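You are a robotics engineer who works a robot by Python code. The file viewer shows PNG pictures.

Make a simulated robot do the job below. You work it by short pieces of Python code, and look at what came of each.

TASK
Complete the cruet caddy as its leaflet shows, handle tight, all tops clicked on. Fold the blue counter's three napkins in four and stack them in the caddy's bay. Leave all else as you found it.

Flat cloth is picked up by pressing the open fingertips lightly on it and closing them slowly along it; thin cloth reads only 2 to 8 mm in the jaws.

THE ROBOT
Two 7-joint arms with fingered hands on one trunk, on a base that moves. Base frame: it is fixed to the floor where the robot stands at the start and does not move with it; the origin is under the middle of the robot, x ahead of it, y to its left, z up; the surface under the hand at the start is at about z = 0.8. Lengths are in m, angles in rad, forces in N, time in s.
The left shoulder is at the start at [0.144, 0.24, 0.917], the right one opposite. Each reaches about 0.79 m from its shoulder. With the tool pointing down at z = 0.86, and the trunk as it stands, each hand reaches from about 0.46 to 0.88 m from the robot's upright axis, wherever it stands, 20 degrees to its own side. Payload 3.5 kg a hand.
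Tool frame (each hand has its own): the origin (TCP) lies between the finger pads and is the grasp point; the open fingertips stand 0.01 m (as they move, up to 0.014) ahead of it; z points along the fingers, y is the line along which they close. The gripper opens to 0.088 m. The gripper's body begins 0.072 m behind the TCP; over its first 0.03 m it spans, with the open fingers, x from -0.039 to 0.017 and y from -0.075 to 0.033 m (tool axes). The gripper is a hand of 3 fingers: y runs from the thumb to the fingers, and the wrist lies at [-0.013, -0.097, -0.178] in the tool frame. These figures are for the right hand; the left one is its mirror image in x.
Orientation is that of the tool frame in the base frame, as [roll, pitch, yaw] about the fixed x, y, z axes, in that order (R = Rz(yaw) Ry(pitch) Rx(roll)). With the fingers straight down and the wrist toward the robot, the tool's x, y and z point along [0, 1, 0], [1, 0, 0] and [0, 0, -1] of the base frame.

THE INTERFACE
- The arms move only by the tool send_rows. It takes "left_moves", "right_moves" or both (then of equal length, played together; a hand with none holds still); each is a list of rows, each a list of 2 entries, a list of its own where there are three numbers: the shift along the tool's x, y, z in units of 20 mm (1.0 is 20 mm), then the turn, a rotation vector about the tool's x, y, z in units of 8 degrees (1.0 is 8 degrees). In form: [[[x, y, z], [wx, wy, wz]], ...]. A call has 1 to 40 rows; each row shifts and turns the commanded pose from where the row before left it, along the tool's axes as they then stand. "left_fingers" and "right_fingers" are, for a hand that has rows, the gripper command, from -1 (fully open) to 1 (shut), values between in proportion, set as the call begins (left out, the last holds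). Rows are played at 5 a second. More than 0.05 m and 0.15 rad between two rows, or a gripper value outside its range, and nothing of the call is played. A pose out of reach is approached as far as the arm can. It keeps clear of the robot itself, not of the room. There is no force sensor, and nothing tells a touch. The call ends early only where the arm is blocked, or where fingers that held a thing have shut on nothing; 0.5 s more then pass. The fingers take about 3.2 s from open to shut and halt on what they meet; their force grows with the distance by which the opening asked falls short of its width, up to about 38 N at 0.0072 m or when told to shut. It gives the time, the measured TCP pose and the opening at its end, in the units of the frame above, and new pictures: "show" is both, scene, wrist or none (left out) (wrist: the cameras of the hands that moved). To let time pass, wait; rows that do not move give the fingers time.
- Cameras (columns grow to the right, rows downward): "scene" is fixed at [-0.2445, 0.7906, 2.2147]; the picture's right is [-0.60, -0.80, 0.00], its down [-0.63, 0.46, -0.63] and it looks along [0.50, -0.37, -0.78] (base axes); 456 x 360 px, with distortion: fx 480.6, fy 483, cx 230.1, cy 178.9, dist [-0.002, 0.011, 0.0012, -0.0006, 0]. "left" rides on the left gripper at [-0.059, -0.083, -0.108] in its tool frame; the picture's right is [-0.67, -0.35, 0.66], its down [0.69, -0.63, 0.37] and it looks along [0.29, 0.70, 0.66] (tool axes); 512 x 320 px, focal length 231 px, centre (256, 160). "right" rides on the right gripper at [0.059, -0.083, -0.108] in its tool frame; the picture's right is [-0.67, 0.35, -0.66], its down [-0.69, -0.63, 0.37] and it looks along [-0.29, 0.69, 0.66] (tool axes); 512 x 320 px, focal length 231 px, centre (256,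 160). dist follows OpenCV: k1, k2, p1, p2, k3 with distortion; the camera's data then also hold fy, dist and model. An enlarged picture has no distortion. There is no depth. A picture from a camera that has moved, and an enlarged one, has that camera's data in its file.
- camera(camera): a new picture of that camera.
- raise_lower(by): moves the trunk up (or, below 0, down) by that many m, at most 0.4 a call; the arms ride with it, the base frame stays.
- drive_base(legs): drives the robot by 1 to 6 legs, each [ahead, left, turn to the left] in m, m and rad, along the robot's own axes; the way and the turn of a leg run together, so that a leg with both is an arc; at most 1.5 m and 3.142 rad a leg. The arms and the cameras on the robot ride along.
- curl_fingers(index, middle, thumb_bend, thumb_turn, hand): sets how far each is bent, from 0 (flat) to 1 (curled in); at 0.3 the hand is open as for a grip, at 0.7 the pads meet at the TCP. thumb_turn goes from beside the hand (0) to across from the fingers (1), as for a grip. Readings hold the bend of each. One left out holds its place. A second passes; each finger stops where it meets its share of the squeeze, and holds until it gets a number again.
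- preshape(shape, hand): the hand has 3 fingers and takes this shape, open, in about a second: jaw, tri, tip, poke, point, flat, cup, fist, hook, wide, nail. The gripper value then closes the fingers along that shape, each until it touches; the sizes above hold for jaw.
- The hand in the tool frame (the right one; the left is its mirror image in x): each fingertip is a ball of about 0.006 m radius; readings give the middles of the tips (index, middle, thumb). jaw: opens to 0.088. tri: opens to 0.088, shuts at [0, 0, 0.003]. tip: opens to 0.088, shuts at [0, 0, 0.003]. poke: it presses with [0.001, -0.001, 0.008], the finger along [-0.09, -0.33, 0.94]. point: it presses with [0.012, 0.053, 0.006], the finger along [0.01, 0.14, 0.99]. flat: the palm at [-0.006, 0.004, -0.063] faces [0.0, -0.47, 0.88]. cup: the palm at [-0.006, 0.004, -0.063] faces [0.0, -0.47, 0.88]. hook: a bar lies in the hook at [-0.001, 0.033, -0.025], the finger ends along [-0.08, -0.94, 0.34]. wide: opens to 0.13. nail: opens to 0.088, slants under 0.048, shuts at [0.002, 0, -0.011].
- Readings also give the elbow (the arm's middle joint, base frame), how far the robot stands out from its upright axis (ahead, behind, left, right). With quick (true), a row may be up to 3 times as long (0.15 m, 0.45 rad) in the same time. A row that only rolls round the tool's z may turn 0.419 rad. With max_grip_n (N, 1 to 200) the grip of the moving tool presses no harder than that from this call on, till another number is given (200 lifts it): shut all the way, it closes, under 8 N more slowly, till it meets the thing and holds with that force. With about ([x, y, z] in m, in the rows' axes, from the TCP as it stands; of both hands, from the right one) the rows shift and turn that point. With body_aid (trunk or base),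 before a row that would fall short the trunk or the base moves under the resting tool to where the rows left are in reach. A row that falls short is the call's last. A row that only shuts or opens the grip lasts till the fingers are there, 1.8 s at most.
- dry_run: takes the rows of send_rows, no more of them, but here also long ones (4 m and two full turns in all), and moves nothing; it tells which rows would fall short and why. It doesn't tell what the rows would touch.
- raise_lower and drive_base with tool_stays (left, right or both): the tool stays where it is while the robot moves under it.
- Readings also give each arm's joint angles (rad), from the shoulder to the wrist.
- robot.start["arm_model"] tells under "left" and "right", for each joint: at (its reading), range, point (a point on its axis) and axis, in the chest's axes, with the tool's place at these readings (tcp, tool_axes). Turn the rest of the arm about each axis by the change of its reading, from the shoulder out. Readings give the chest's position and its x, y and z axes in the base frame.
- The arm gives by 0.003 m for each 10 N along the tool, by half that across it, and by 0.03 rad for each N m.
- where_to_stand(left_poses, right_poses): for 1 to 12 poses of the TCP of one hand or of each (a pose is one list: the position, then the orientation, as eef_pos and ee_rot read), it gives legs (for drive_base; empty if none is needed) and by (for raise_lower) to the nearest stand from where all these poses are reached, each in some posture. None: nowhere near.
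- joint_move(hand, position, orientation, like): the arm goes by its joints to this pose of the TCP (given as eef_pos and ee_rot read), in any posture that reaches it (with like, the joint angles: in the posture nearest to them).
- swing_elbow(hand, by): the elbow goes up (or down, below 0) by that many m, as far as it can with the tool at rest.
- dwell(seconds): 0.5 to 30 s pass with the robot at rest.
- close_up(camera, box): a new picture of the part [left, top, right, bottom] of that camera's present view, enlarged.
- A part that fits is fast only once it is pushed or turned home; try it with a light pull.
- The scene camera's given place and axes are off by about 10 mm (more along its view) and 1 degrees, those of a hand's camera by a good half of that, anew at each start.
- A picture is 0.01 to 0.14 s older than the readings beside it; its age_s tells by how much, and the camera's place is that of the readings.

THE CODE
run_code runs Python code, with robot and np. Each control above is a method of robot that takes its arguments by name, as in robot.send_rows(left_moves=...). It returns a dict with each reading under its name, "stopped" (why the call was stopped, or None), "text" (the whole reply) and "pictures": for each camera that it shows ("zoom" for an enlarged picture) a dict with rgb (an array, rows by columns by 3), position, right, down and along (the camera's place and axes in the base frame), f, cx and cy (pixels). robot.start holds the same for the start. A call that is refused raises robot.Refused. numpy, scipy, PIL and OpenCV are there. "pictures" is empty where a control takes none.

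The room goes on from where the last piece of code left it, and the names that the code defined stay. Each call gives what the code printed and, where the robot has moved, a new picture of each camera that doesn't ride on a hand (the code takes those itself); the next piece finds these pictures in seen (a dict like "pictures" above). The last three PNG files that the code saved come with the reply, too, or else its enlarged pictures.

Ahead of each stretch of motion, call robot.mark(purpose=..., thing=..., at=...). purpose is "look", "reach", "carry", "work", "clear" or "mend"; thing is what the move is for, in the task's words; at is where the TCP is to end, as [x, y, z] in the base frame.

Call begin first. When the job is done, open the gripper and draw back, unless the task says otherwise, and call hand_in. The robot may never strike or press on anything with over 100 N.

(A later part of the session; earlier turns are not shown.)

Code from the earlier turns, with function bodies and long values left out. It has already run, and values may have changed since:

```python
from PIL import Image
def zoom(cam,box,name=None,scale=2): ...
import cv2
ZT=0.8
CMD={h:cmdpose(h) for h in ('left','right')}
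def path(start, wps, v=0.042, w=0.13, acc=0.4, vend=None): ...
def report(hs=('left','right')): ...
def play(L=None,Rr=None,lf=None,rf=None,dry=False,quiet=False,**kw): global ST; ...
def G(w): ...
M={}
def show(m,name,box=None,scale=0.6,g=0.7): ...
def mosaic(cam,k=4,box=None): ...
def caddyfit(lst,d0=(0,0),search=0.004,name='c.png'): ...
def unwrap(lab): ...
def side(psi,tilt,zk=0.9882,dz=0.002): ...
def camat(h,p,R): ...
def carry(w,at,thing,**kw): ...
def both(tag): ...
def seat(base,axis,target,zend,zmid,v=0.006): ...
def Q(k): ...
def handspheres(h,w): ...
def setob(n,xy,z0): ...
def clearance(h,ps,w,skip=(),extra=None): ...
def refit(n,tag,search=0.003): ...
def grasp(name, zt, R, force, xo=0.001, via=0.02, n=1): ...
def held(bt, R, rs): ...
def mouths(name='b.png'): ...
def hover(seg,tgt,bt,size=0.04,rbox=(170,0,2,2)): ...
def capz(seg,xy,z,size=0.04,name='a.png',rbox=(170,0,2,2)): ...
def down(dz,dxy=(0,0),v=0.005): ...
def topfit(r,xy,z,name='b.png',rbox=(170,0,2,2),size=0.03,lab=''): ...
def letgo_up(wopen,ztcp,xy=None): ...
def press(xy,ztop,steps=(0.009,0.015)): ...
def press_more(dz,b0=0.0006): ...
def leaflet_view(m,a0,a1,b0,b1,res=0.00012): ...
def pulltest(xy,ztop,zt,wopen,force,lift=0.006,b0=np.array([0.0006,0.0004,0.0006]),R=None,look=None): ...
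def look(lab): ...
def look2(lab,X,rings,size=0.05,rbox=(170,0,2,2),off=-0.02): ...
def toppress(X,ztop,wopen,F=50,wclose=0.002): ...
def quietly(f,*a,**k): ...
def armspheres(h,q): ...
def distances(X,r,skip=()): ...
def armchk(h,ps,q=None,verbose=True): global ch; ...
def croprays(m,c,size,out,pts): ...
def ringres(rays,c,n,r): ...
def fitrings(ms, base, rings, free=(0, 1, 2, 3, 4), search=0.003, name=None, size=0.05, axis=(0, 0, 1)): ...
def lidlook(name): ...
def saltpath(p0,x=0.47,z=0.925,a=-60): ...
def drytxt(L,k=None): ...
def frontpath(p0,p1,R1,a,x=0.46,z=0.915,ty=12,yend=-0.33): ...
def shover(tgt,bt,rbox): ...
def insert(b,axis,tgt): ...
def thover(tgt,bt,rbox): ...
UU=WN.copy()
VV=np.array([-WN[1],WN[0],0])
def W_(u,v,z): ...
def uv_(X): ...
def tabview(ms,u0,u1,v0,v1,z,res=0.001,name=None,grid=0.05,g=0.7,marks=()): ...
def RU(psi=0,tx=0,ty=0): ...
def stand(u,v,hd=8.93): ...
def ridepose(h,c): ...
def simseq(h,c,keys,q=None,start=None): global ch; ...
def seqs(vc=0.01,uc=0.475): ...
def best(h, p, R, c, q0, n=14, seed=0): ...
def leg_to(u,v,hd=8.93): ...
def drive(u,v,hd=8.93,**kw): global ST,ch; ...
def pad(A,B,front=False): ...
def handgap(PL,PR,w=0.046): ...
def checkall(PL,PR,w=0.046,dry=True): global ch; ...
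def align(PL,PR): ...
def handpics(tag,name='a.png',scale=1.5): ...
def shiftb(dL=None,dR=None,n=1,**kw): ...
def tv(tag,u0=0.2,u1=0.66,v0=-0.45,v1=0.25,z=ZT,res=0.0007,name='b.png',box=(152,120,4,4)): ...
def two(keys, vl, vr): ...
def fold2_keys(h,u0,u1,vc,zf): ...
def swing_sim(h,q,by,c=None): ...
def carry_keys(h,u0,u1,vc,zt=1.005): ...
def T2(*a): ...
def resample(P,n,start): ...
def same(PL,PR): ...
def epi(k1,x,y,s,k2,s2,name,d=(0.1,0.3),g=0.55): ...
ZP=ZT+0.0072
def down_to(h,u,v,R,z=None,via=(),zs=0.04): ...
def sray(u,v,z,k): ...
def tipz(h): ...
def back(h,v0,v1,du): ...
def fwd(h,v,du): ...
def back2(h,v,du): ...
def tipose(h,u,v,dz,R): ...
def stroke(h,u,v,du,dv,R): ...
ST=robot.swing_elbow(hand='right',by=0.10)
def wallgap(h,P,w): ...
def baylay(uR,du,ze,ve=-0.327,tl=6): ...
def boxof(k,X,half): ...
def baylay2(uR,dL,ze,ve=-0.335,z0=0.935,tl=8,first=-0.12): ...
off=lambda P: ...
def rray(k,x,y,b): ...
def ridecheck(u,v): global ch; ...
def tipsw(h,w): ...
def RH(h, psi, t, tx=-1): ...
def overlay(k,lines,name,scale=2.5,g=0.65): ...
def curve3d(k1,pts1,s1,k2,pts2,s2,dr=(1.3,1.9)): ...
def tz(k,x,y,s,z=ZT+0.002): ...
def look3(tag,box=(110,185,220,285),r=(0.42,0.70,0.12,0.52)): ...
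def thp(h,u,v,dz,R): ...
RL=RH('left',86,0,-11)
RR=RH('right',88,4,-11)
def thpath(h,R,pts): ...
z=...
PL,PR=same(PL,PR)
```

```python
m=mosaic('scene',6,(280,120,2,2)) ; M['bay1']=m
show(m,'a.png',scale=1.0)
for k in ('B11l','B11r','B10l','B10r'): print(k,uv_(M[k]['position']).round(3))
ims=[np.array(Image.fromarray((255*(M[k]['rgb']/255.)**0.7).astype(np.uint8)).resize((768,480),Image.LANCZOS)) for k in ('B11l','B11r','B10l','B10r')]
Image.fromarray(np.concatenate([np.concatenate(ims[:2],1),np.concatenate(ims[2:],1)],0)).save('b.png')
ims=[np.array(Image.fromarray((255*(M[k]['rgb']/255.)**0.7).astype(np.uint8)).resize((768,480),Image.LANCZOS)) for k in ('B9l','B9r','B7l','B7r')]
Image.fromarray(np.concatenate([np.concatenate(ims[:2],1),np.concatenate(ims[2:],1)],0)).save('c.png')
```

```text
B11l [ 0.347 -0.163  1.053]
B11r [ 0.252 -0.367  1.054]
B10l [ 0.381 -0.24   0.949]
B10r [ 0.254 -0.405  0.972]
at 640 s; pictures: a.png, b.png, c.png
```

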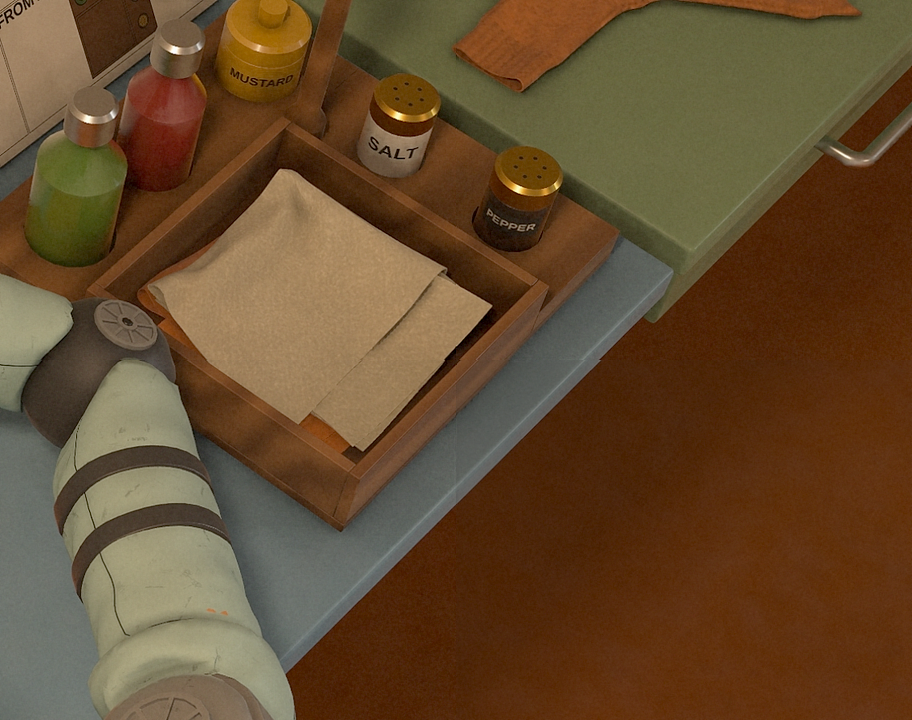

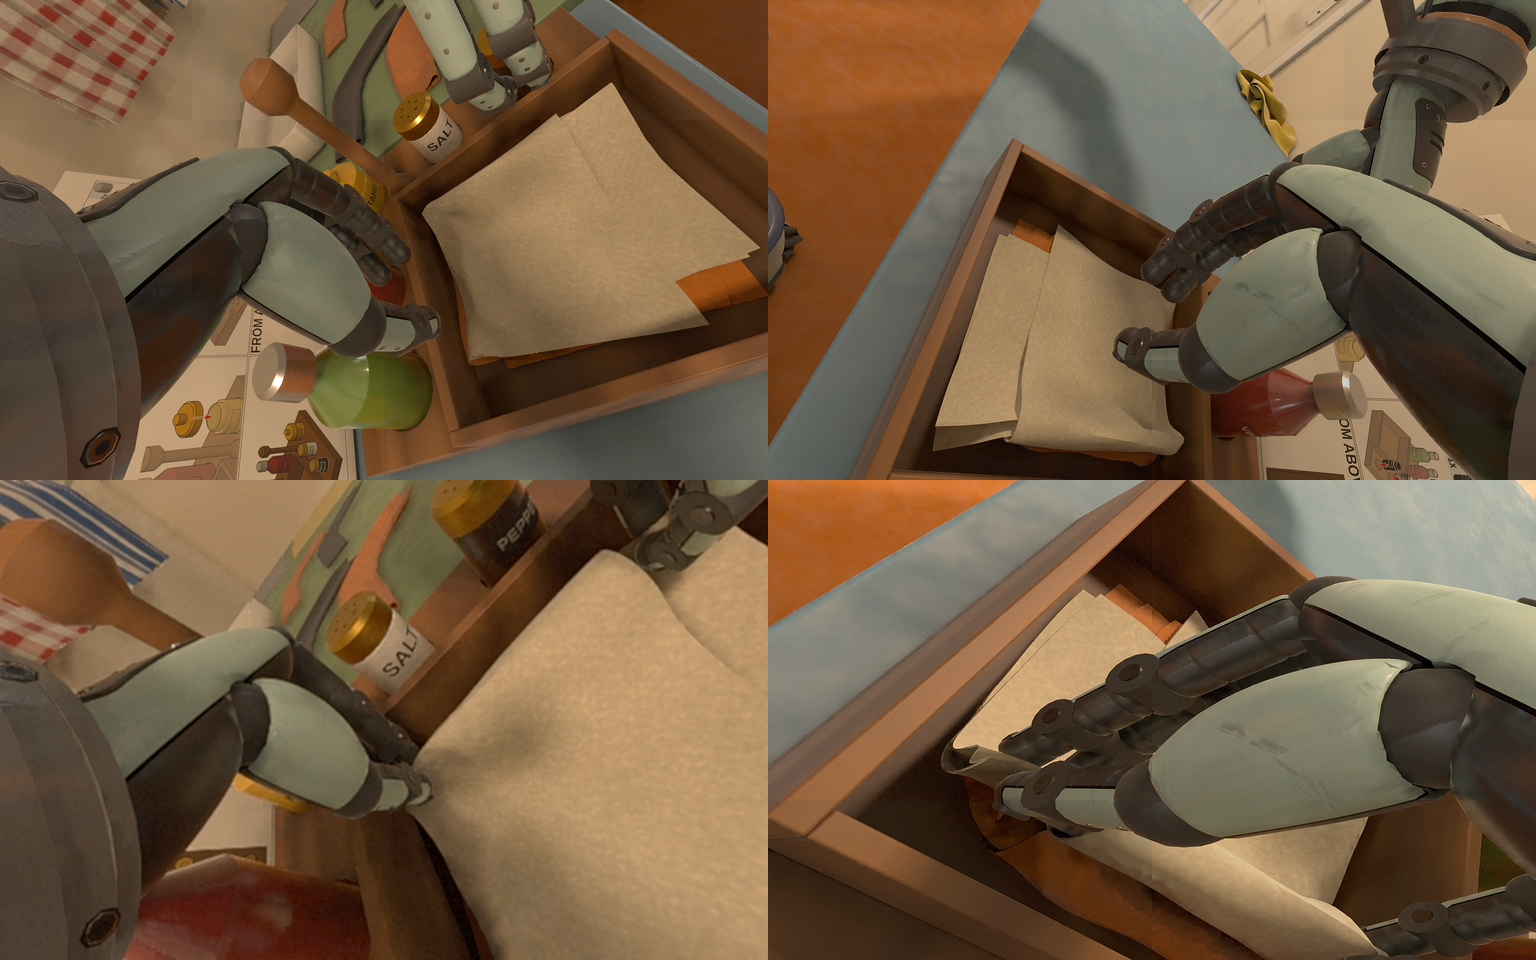

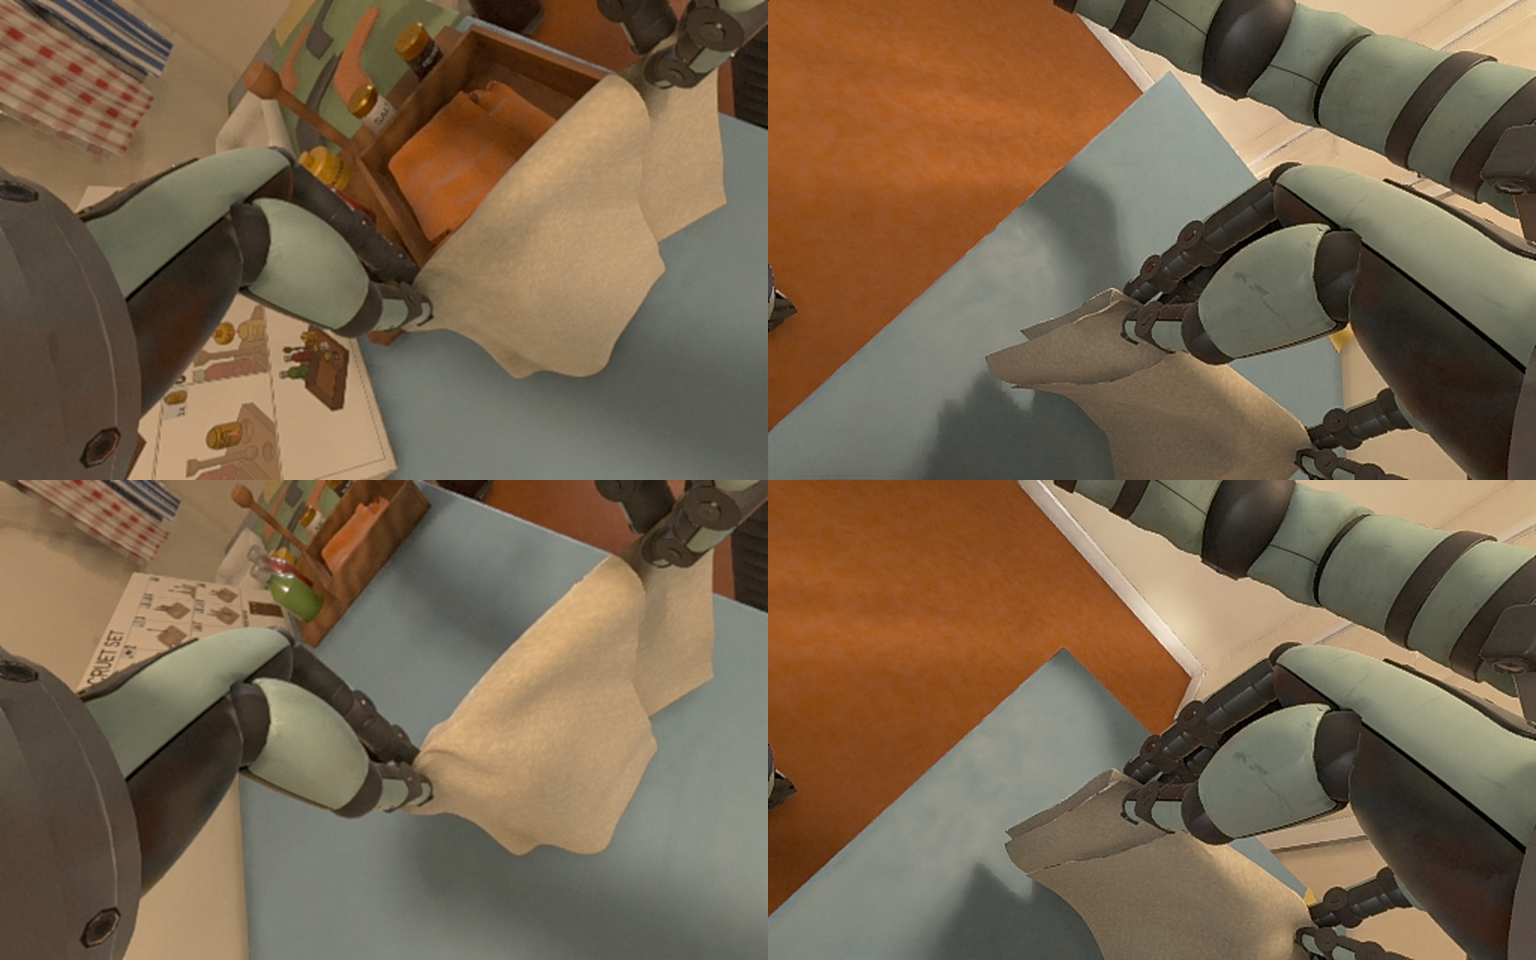

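```python
RL=RU(-94.5,-0.8); RR=RU(85.5,-0.8)
PL=path(CMD['left'],[(CMD['left'][0]+[0,0,0.035],RH('left',88,0,-7),0.02,0.018),(W_(0.630,0.327,ZP+0.04),RL,0,0.035)])
PR=path(CMD['right'],[(CMD['right'][0]+[0,0,0.04],RH('right',87,2,-7),0.02,0.018),(W_(0.513,0.336,ZP+0.045),RR,0,0.035)])
PL,PR=same(PL,PR)
if checkall(PL,PR,0.032):
    robot.mark(purpose='reach',thing='yellow napkin',at=[float(x) for x in W_(0.630,0.327,ZP)])
    play(PL,PR,lf=G(0.032),rf=G(0.032))
    look3('y13',r=(0.44,0.70,0.13,0.52))
```

```text
clearance mm {}
arm: ik err 0.000 end elbow [0.37  0.703 0.943] q [ 1.89  0.76 -0.96  1.35  2.37 -1.6  -0.17] {'table': (49, 0, 4)}
clearance mm {}
arm: ik err 0.000 end elbow [0.461 0.039 0.948] q [ 1.85  0.94 -0.94  1.97  2.13 -1.41  0.38] {'table': (39, 0, 4)}
hand gap mm 36 at 4
8 rows; ['every row is in reach']
t 641.9 stopped None
left [0.5717 0.4205 0.8497] psi -85.6 w 0.0321 meas-cmd [ 0.1 -0.3  0.9] [ 0.01  0.12 -0.02] q [1.897, 0.759, -0.944, 1.372, 2.367, -1.611, -0.147] el [0.37, 0.705, 0.944]
right [0.4543 0.4108 0.8542] psi 94.5 w 0.0308 meas-cmd [-0.3 -0.8  0.4] [ 0.22 -0.16  0.07] q [1.848, 0.956, -0.922, 1.997, 2.128, -1.408, 0.393] el [0.459, 0.037, 0.95]
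at 642 s; pictures: scene, a.png, b.png, c.png
```

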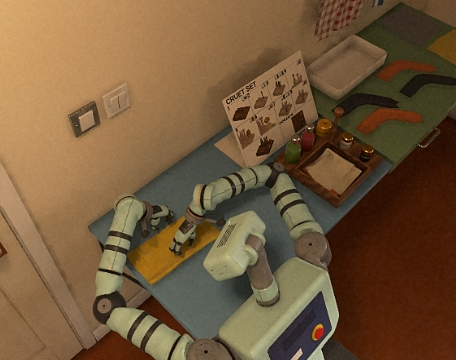

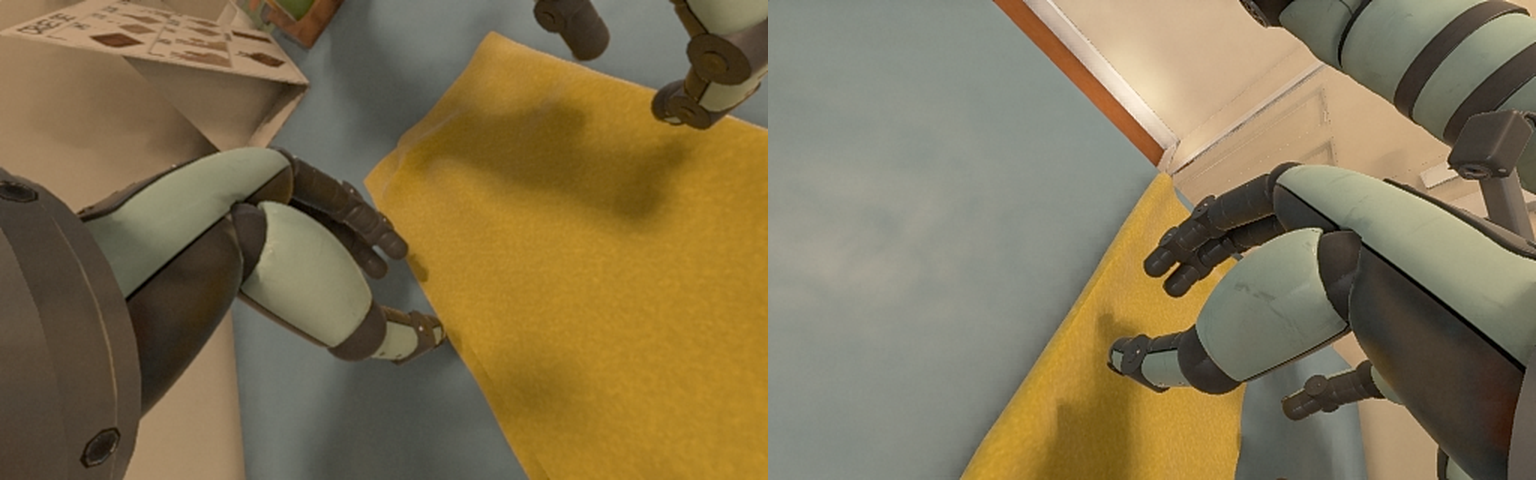

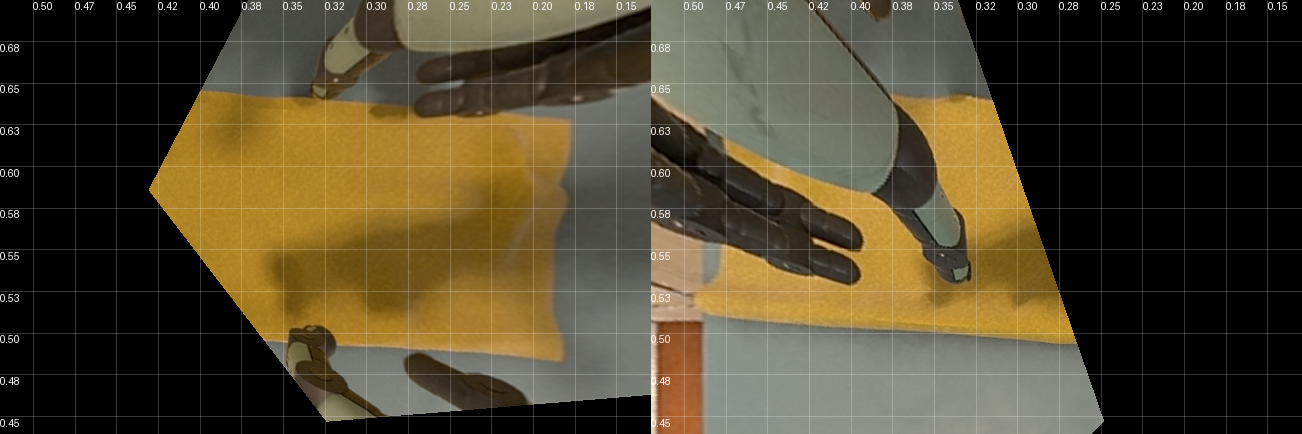

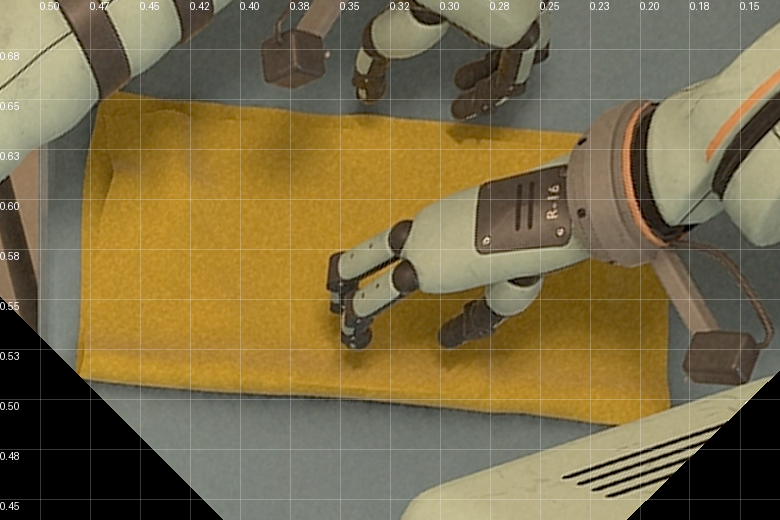

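```python
z=dict(zoom('left',(240,130,380,300),'a.png')); z['cam']='left'; M['y13lz']=z
I=tabview([M['y13lz']],0.60,0.66,0.27,0.39,ZT+0.002,0.00012,None,grid=0.01,g=1.0)
A_=np.array(I).astype(float); g_=A_[...,0]; m_=cv2.GaussianBlur(g_,(0,0),40); 
Image.fromarray(np.clip(128+(cv2.GaussianBlur(g_,(0,0),1.5)-m_)*5,0,255).astype(np.uint8)).save('b.png')
z=dict(zoom('scene',(140,215,190,255),'c.png')); z['cam']='scene'; M['y13z']=z
```

```text
at 642 s; pictures: a.png, b.png, c.png
```

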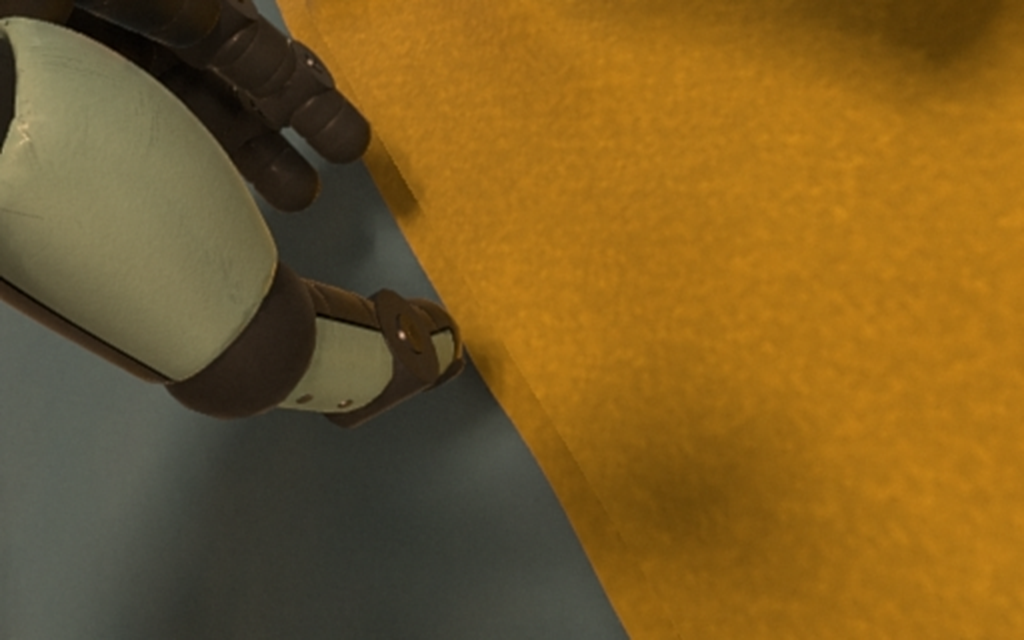

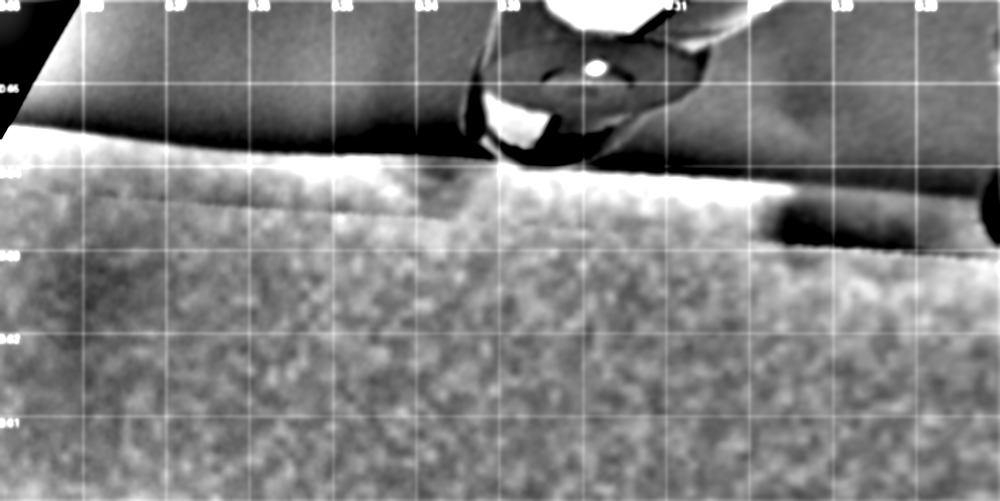

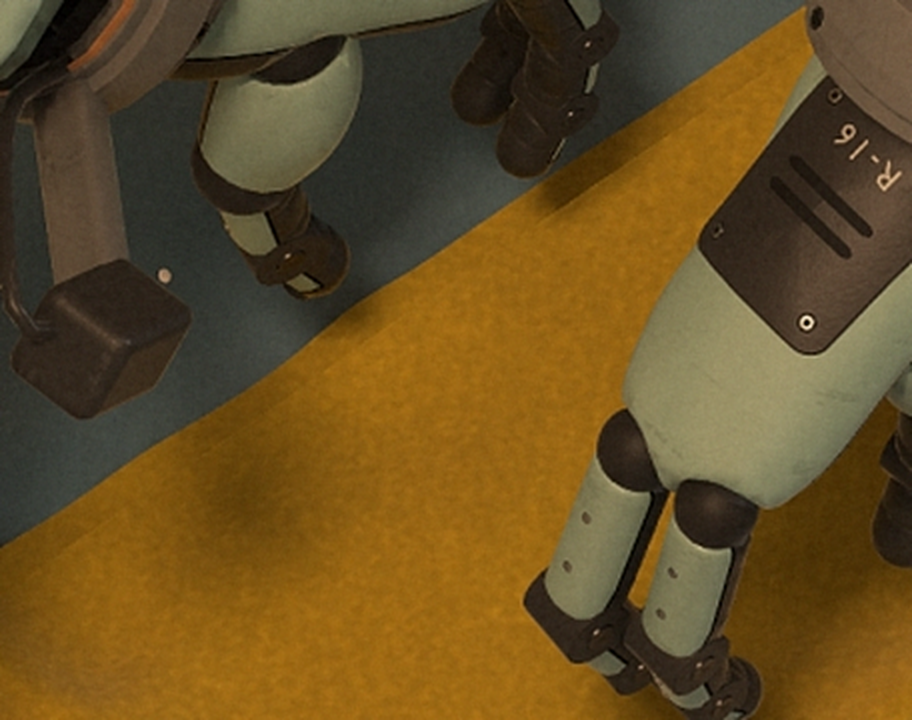

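```python
PL=path(CMD['left'],[(W_(0.626,0.3235,ZP+0.011),RL,0,0.018),(W_(0.626,0.3235,ZP),RL,0,0.006)])
PR=path(CMD['right'],[(W_(0.5135,0.3335,ZP+0.016),RR,0,0.018),(W_(0.5135,0.3335,ZP),RR,0,0.006)])
PL,PR=same(PL,PR)
if checkall(PL,PR,0.032):
    play(PL,PR); print(tipz('left'),tipz('right'))
    handpics('y14','b.png')
    play([CMD['left']],[CMD['right']],lf=1,rf=1,max_grip_n=15)
    print(ST['left_fingertips'],ST['right_fingertips'])
    handpics('y15','a.png')
    z=dict(zoom('scene',(125,205,205,285),'c.png')); z['cam']='scene'; M['y15']=z
```

```text
clearance mm {}
arm: ik err 0.000 end elbow [0.369 0.707 0.916] q [ 1.81  0.74 -0.95  1.4   2.28 -1.54 -0.19] {'table': (60, 4, 4)}
clearance mm {}
arm: ik err 0.000 end elbow [0.46  0.032 0.917] q [ 1.74  0.93 -0.95  2.01  2.01 -1.36  0.35] {'table': (61, 4, 4)}
hand gap mm 55 at 4
5 rows; ['every row is in reach']
t 643.4 stopped None
left [0.5674 0.4169 0.8113] psi -85.6 w 0.0326 meas-cmd [-0.8  0.2  2.5] [ 0.08  0.01 -0.02] q [1.813, 0.749, -0.948, 1.419, 2.281, -1.543, -0.175] el [0.367, 0.709, 0.92]
right [0.4544 0.4086 0.811 ] psi 94.4 w 0.0306 meas-cmd [-1.1 -0.6  2.2] [-0.2   0.1  -0.04] q [1.751, 0.944, -0.949, 2.026, 2.019, -1.36, 0.363] el [0.458, 0.032, 0.923]
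[0.0011 0.0012 0.0018] [ 0.0004  0.0005 -0.    ]
t 646.0 stopped None
left [0.5673 0.4167 0.8119] psi -85.6 w 0.0 meas-cmd [-0.9 -0.   3.1] [ 0.01  0.12 -0.02] q [1.815, 0.749, -0.948, 1.419, 2.283, -1.545, -0.175] el [0.368, 0.709, 0.92]
right [0.4544 0.4087 0.8115] psi 94.4 w 0.0 meas-cmd [-1.1 -0.5  2.7] [-0.02 -0.   -0.04] q [1.751, 0.944, -0.948, 2.026, 2.019, -1.358, 0.361] el [0.458, 0.032, 0.922]
[[-0.0055, 0.0011, 0.0031], [0.0087, 0.0005, 0.0038], [-0.0001, -0.0104, 0.0033]] [[0.0046, 0.0029, 0.0048], [-0.0088, 0.0033, 0.0034], [-0.0003, -0.0085, 0.0026]]
at 646 s; pictures: scene, b.png, a.png, c.png
```

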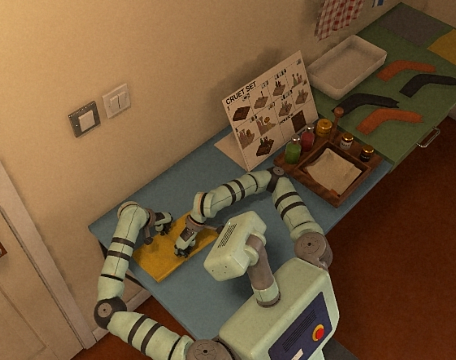

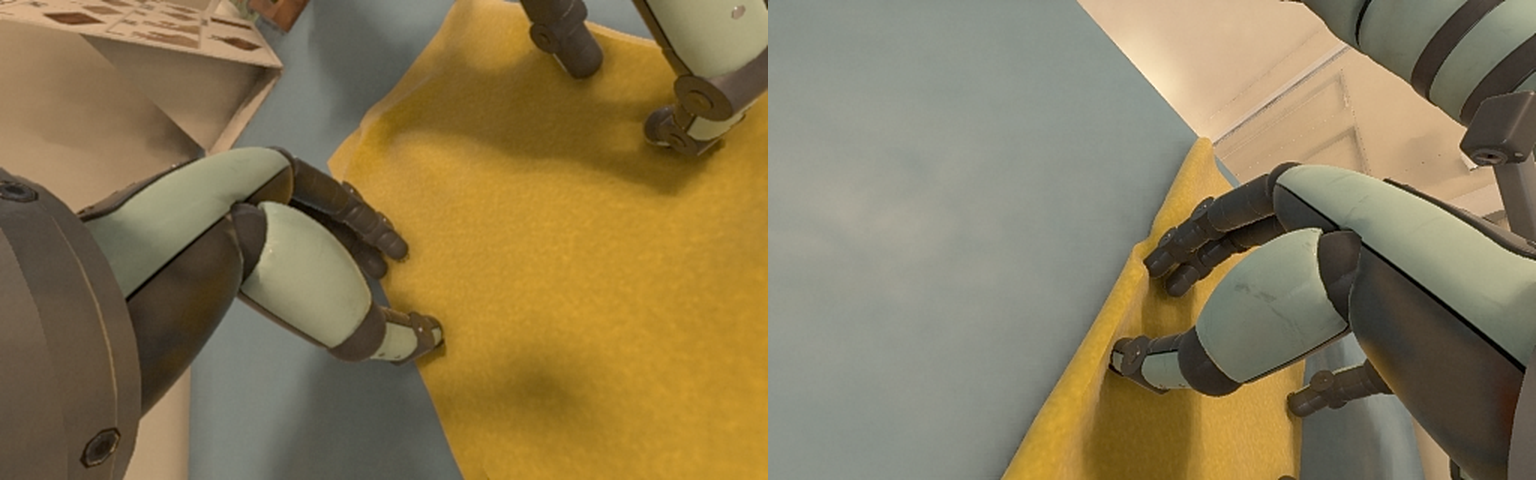

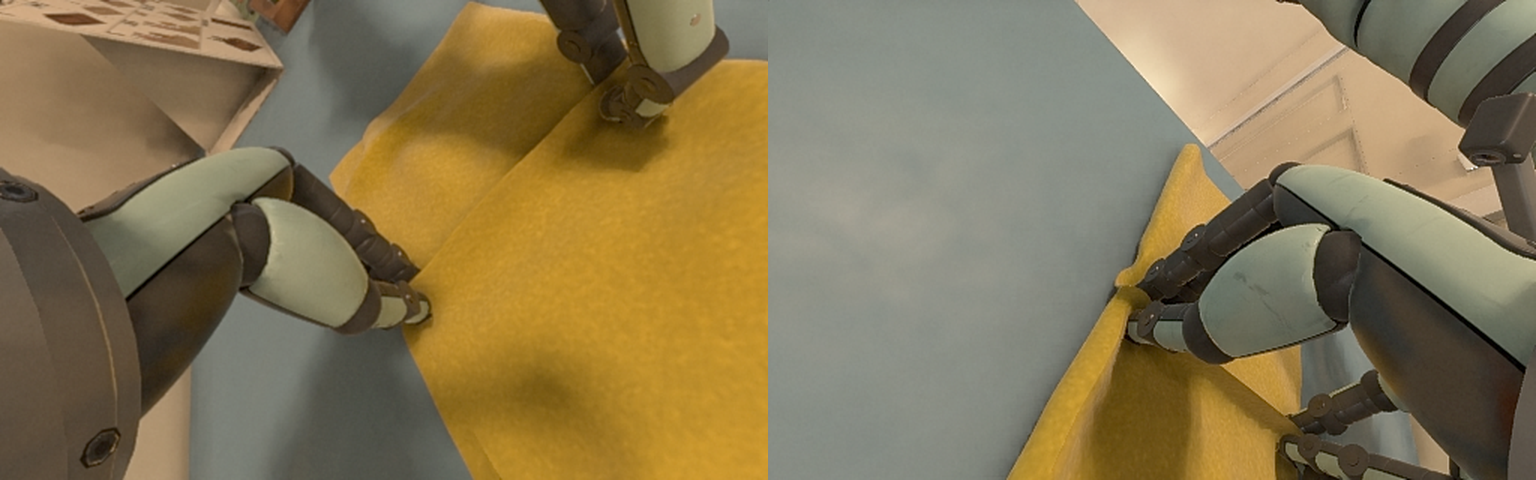

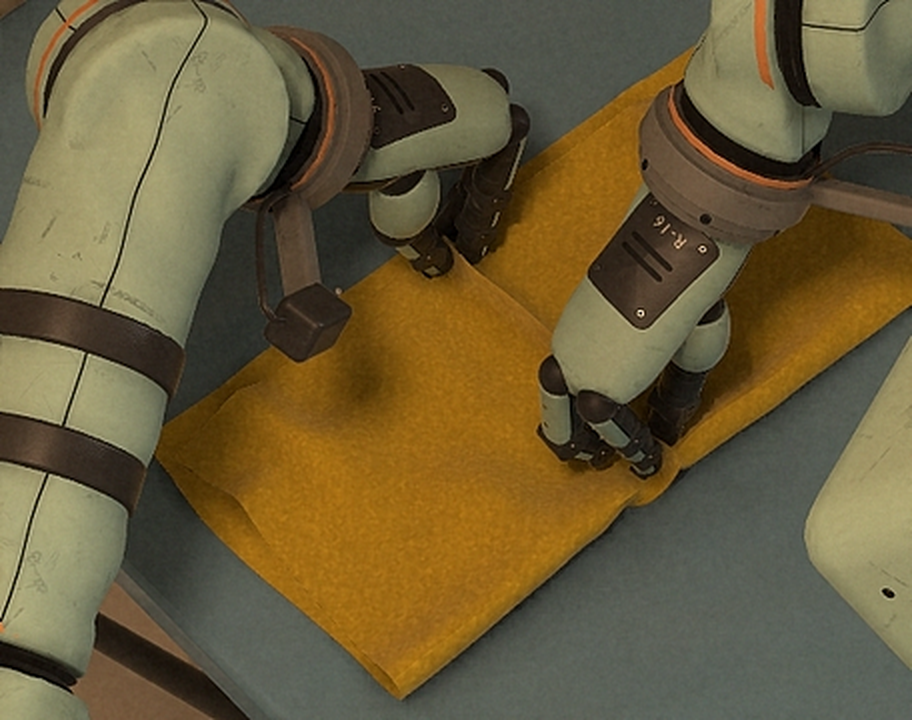

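```python
robot.mark(purpose='work',thing='yellow napkin',at=[float(x) for x in W_(0.61,0.40,0.975)])
PL=path(CMD['left'],[(CMD['left'][0]+[0,0,0.06],RL,0,0.014)])
PR=path(CMD['right'],[(CMD['right'][0]+[0,0,0.06],RR,0,0.014)])
play(PL,PR)
print(ST['left_fingertips'],ST['right_fingertips'])
handpics('y16','a.png')
z=dict(zoom('scene',(125,195,205,275),'c.png')); z['cam']='scene'; M['y16']=z
```

```text
t 648.6 stopped None
left [0.5684 0.4172 0.869 ] psi -85.6 w 0.0 meas-cmd [0.2 0.5 0.2] [ 0.01  0.12 -0.02] q [1.932, 0.757, -0.935, 1.367, 2.393, -1.641, -0.11] el [0.37, 0.702, 0.954]
right [0.4553 0.4087 0.8682] psi 94.5 w 0.0 meas-cmd [-0.2 -0.5 -0.6] [-0.09  0.17  0.07] q [1.885, 0.965, -0.92, 1.976, 2.178, -1.433, 0.394] el [0.459, 0.037, 0.96]
[[-0.0051, 0.0012, 0.0032], [0.0087, 0.0005, 0.0038], [-0.0001, -0.0104, 0.0033]] [[0.006, 0.002, 0.0033], [-0.0088, 0.0033, 0.0034], [-0.0003, -0.0085, 0.0026]]
at 649 s; pictures: scene, a.png, c.png
```

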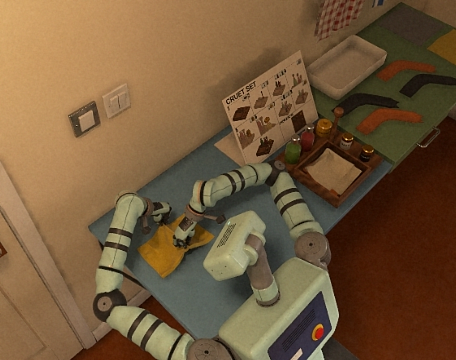

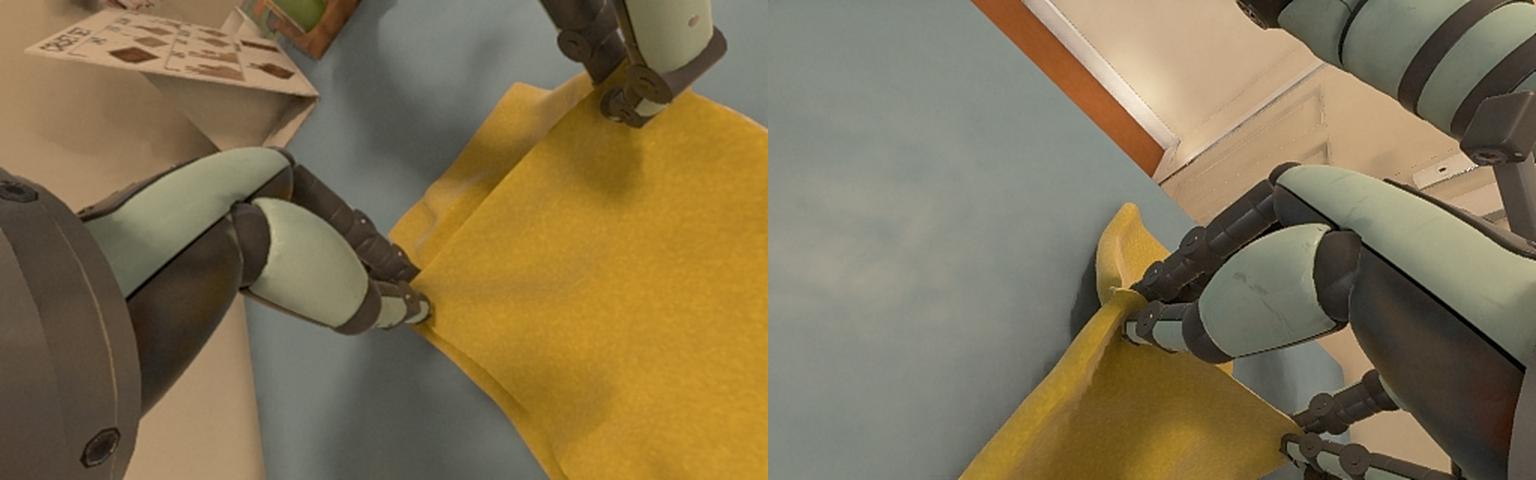

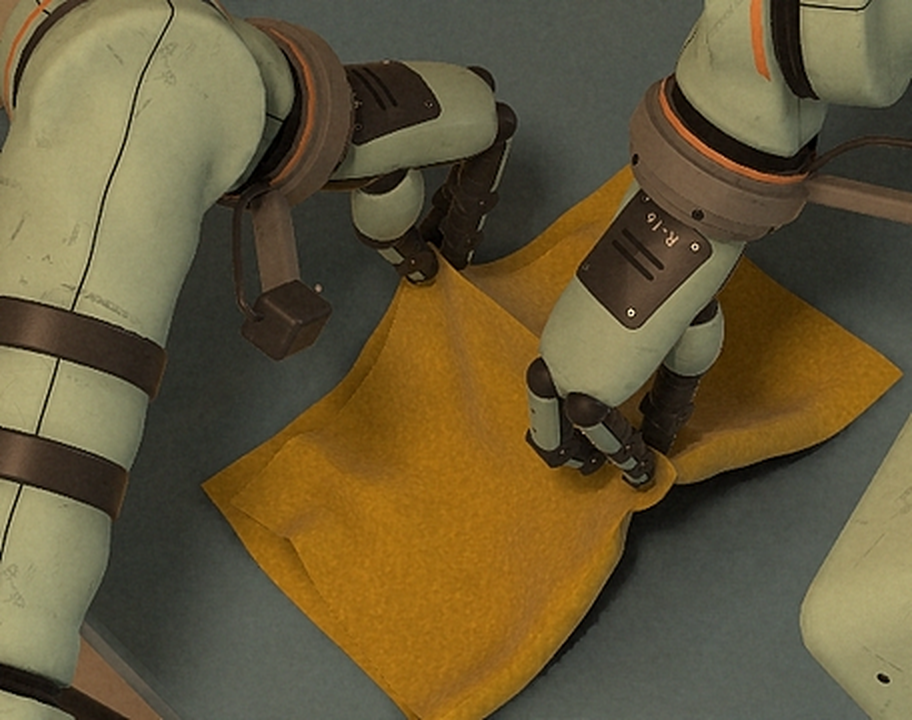

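```python
d=np.linalg.norm(CMD['left'][0]-CMD['right'][0]); print(d)
PR=path(CMD['right'],[(W_(0.507,0.345,0.965),RU(88,-0.5),0.04,0.022),(W_(0.499,0.425,0.985),RU(90),0,0.022)])
def mate(PR,d):
    out=[]
    for p,R in PR:
        ps=np.degrees(np.arctan2(R[:,1]@VV,R[:,1]@UU))-90; a=np.radians(ps-0.55*(ps/-4.5))
        out.append((p+d*(UU*np.cos(a)+VV*np.sin(a)),RU(-90+ps,-0.8*ps/-4.5)))
    return out
PL=mate(PR,d); print(uv_(PL[0][0]).round(4),uv_(CMD['left'][0]).round(4),uv_(PL[-1][0]).round(4))
if checkall(PL,PR,0.01):
    play(PL,PR)
    print(ST['left_fingertips'],ST['right_fingertips'])
    handpics('y17','a.png')
    z=dict(zoom('scene',(110,200,200,290),'c.png')); z['cam']='scene'; M['y17']=z
    print(ridecheck(-0.16,-0.18))
```

```text
0.11294356998076516
[0.6252 0.3257 0.8808] [0.626  0.3235 0.8688] [0.6119 0.425  0.985 ]
clearance mm {}
arm: ik err 0.000 end elbow [0.331 0.752 1.018] q [ 2.09  1.01 -0.91  1.35  2.71 -1.91  0.02] {}
clearance mm {}
arm: ik err 0.000 end elbow [0.456 0.144 1.04 ] q [ 2.25  0.67 -0.96  1.57  2.39 -1.6   0.43] {}
hand gap mm 55 at 8
9 rows; ['every row is in reach']
t 651.5 stopped None
left [0.5391 0.5157 0.9856] psi -81.1 w 0.0 meas-cmd [0.5 0.9 0.6] [-0.07 -0.13 -0.05] q [2.114, 1.021, -0.92, 1.356, 2.717, -1.902, 0.028] el [0.328, 0.754, 1.021]
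right [0.4264 0.4964 0.9846] psi 98.9 w 0.0 meas-cmd [-0.6 -0.9 -0.4] [ 0.01  0.12 -0.02] q [2.26, 0.689, -0.955, 1.593, 2.4, -1.597, 0.449] el [0.454, 0.142, 1.043]
[[-0.0051, 0.0012, 0.0032], [0.0087, 0.0005, 0.0038], [-0.0001, -0.0104, 0.0033]] [[0.006, 0.002, 0.0033], [-0.0088, 0.0033, 0.0034], [-0.0003, -0.0085, 0.0026]]
left arm min 0.180 [ 0.432 -0.086  0.985] clearance mm {}
right arm min 0.090 [ 0.319 -0.086  0.985] clearance mm {}
0.0903375540464979
at 652 s; pictures: scene, a.png, c.png
```

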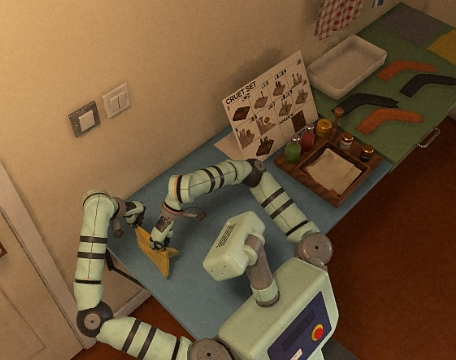

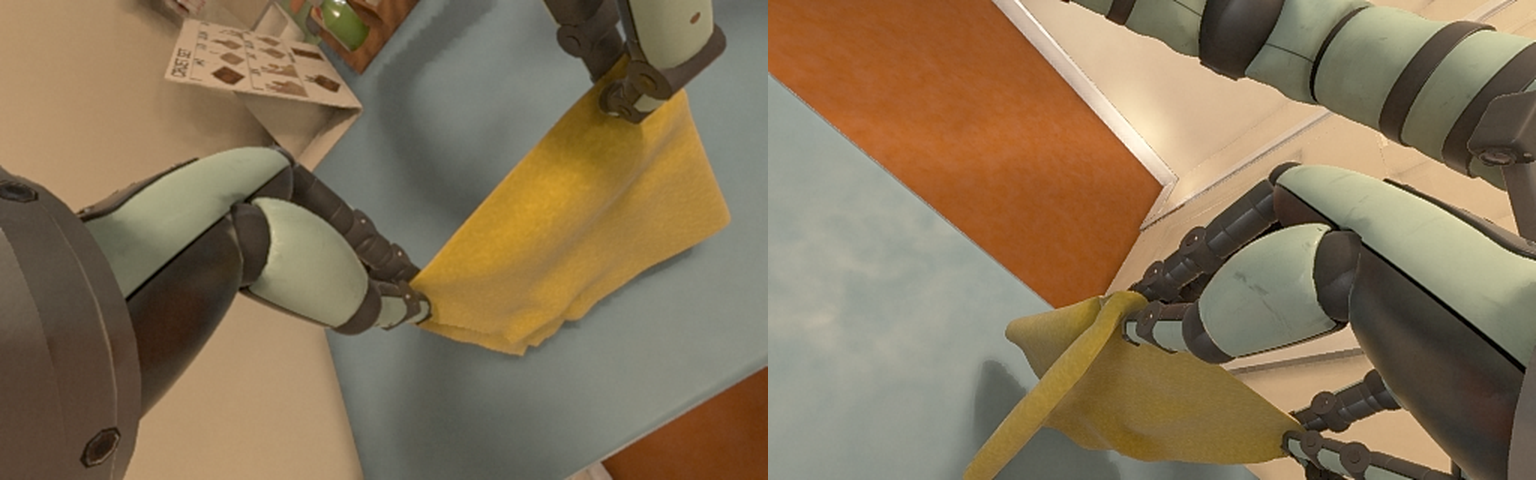

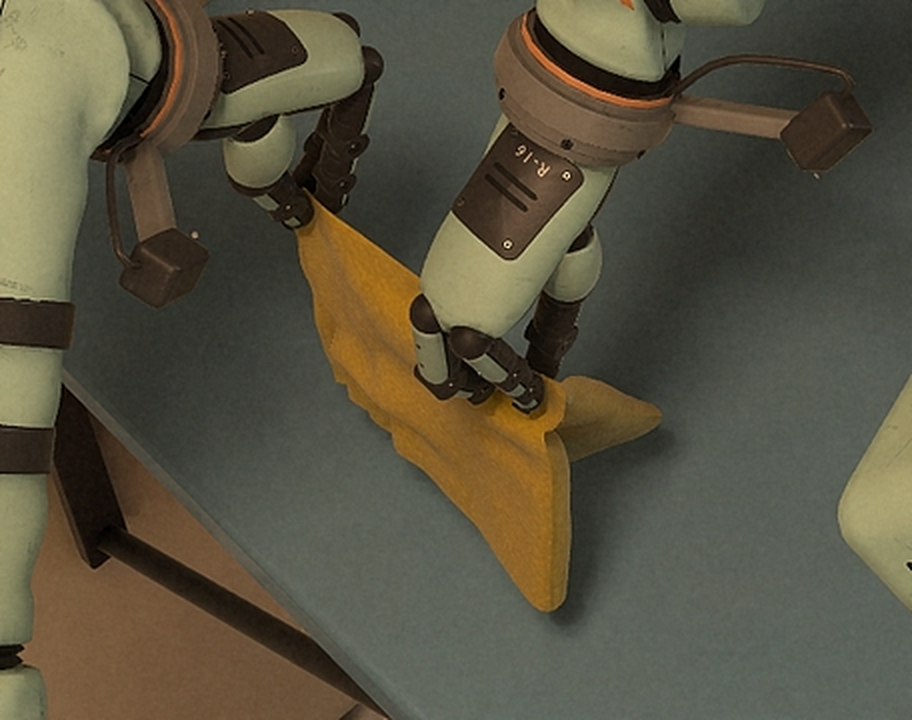

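```python
T2(('y17',548,608,2),('y17l',730,220,1.5),('y17r',238,328,1.5))
epi('y17',659,415,2,'y17r',2,'b.png',d=(1.4,1.7))
robot.mark(purpose='carry',thing='yellow napkin',at=[float(x) for x in W_(0.319,-0.338,0.868)])
drive(-0.16,-0.18)
report(['left','right']); print(uv_(CMD['left'][0]).round(4),uv_(CMD['right'][0]).round(4))
print(ST['left_fingertips'],ST['right_fingertips'])
handpics('y18','a.png')
m=mosaic('scene',6,(230,120,2,2)); M['y18']=m; show(m,'c.png',scale=1.0)
```

```text
[0.48  0.438 0.847] [0.0026 0.0019 0.0023]
leg [-0.183 -0.506 -0.008] stopped None base uv [-0.16  -0.185] hd 8.9
t 655.9 stopped None
left [ 0.4421 -0.0193  0.9856] psi -81.6 w 0.0 meas-cmd [-0.1  0.2  0.3] [ 0.05  0.01 -0.01] q [2.114, 1.023, -0.92, 1.358, 2.716, -1.901, 0.028] el [0.233, 0.221, 1.021]
right [ 0.3296 -0.0376  0.9849] psi 98.4 w 0.0 meas-cmd [-0.1 -0.   0. ] [-0.02  0.11 -0.  ] q [2.262, 0.689, -0.955, 1.592, 2.4, -1.597, 0.449] el [0.354, -0.392, 1.043]
[ 0.4338 -0.0879  0.9853] [ 0.3199 -0.0883  0.9849]
[[-0.0051, 0.0012, 0.0032], [0.0087, 0.0005, 0.0038], [-0.0001, -0.0104, 0.0033]] [[0.006, 0.002, 0.0033], [-0.0088, 0.0033, 0.0034], [-0.0003, -0.0085, 0.0026]]
at 657 s; pictures: scene, b.png, a.png, c.png
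```

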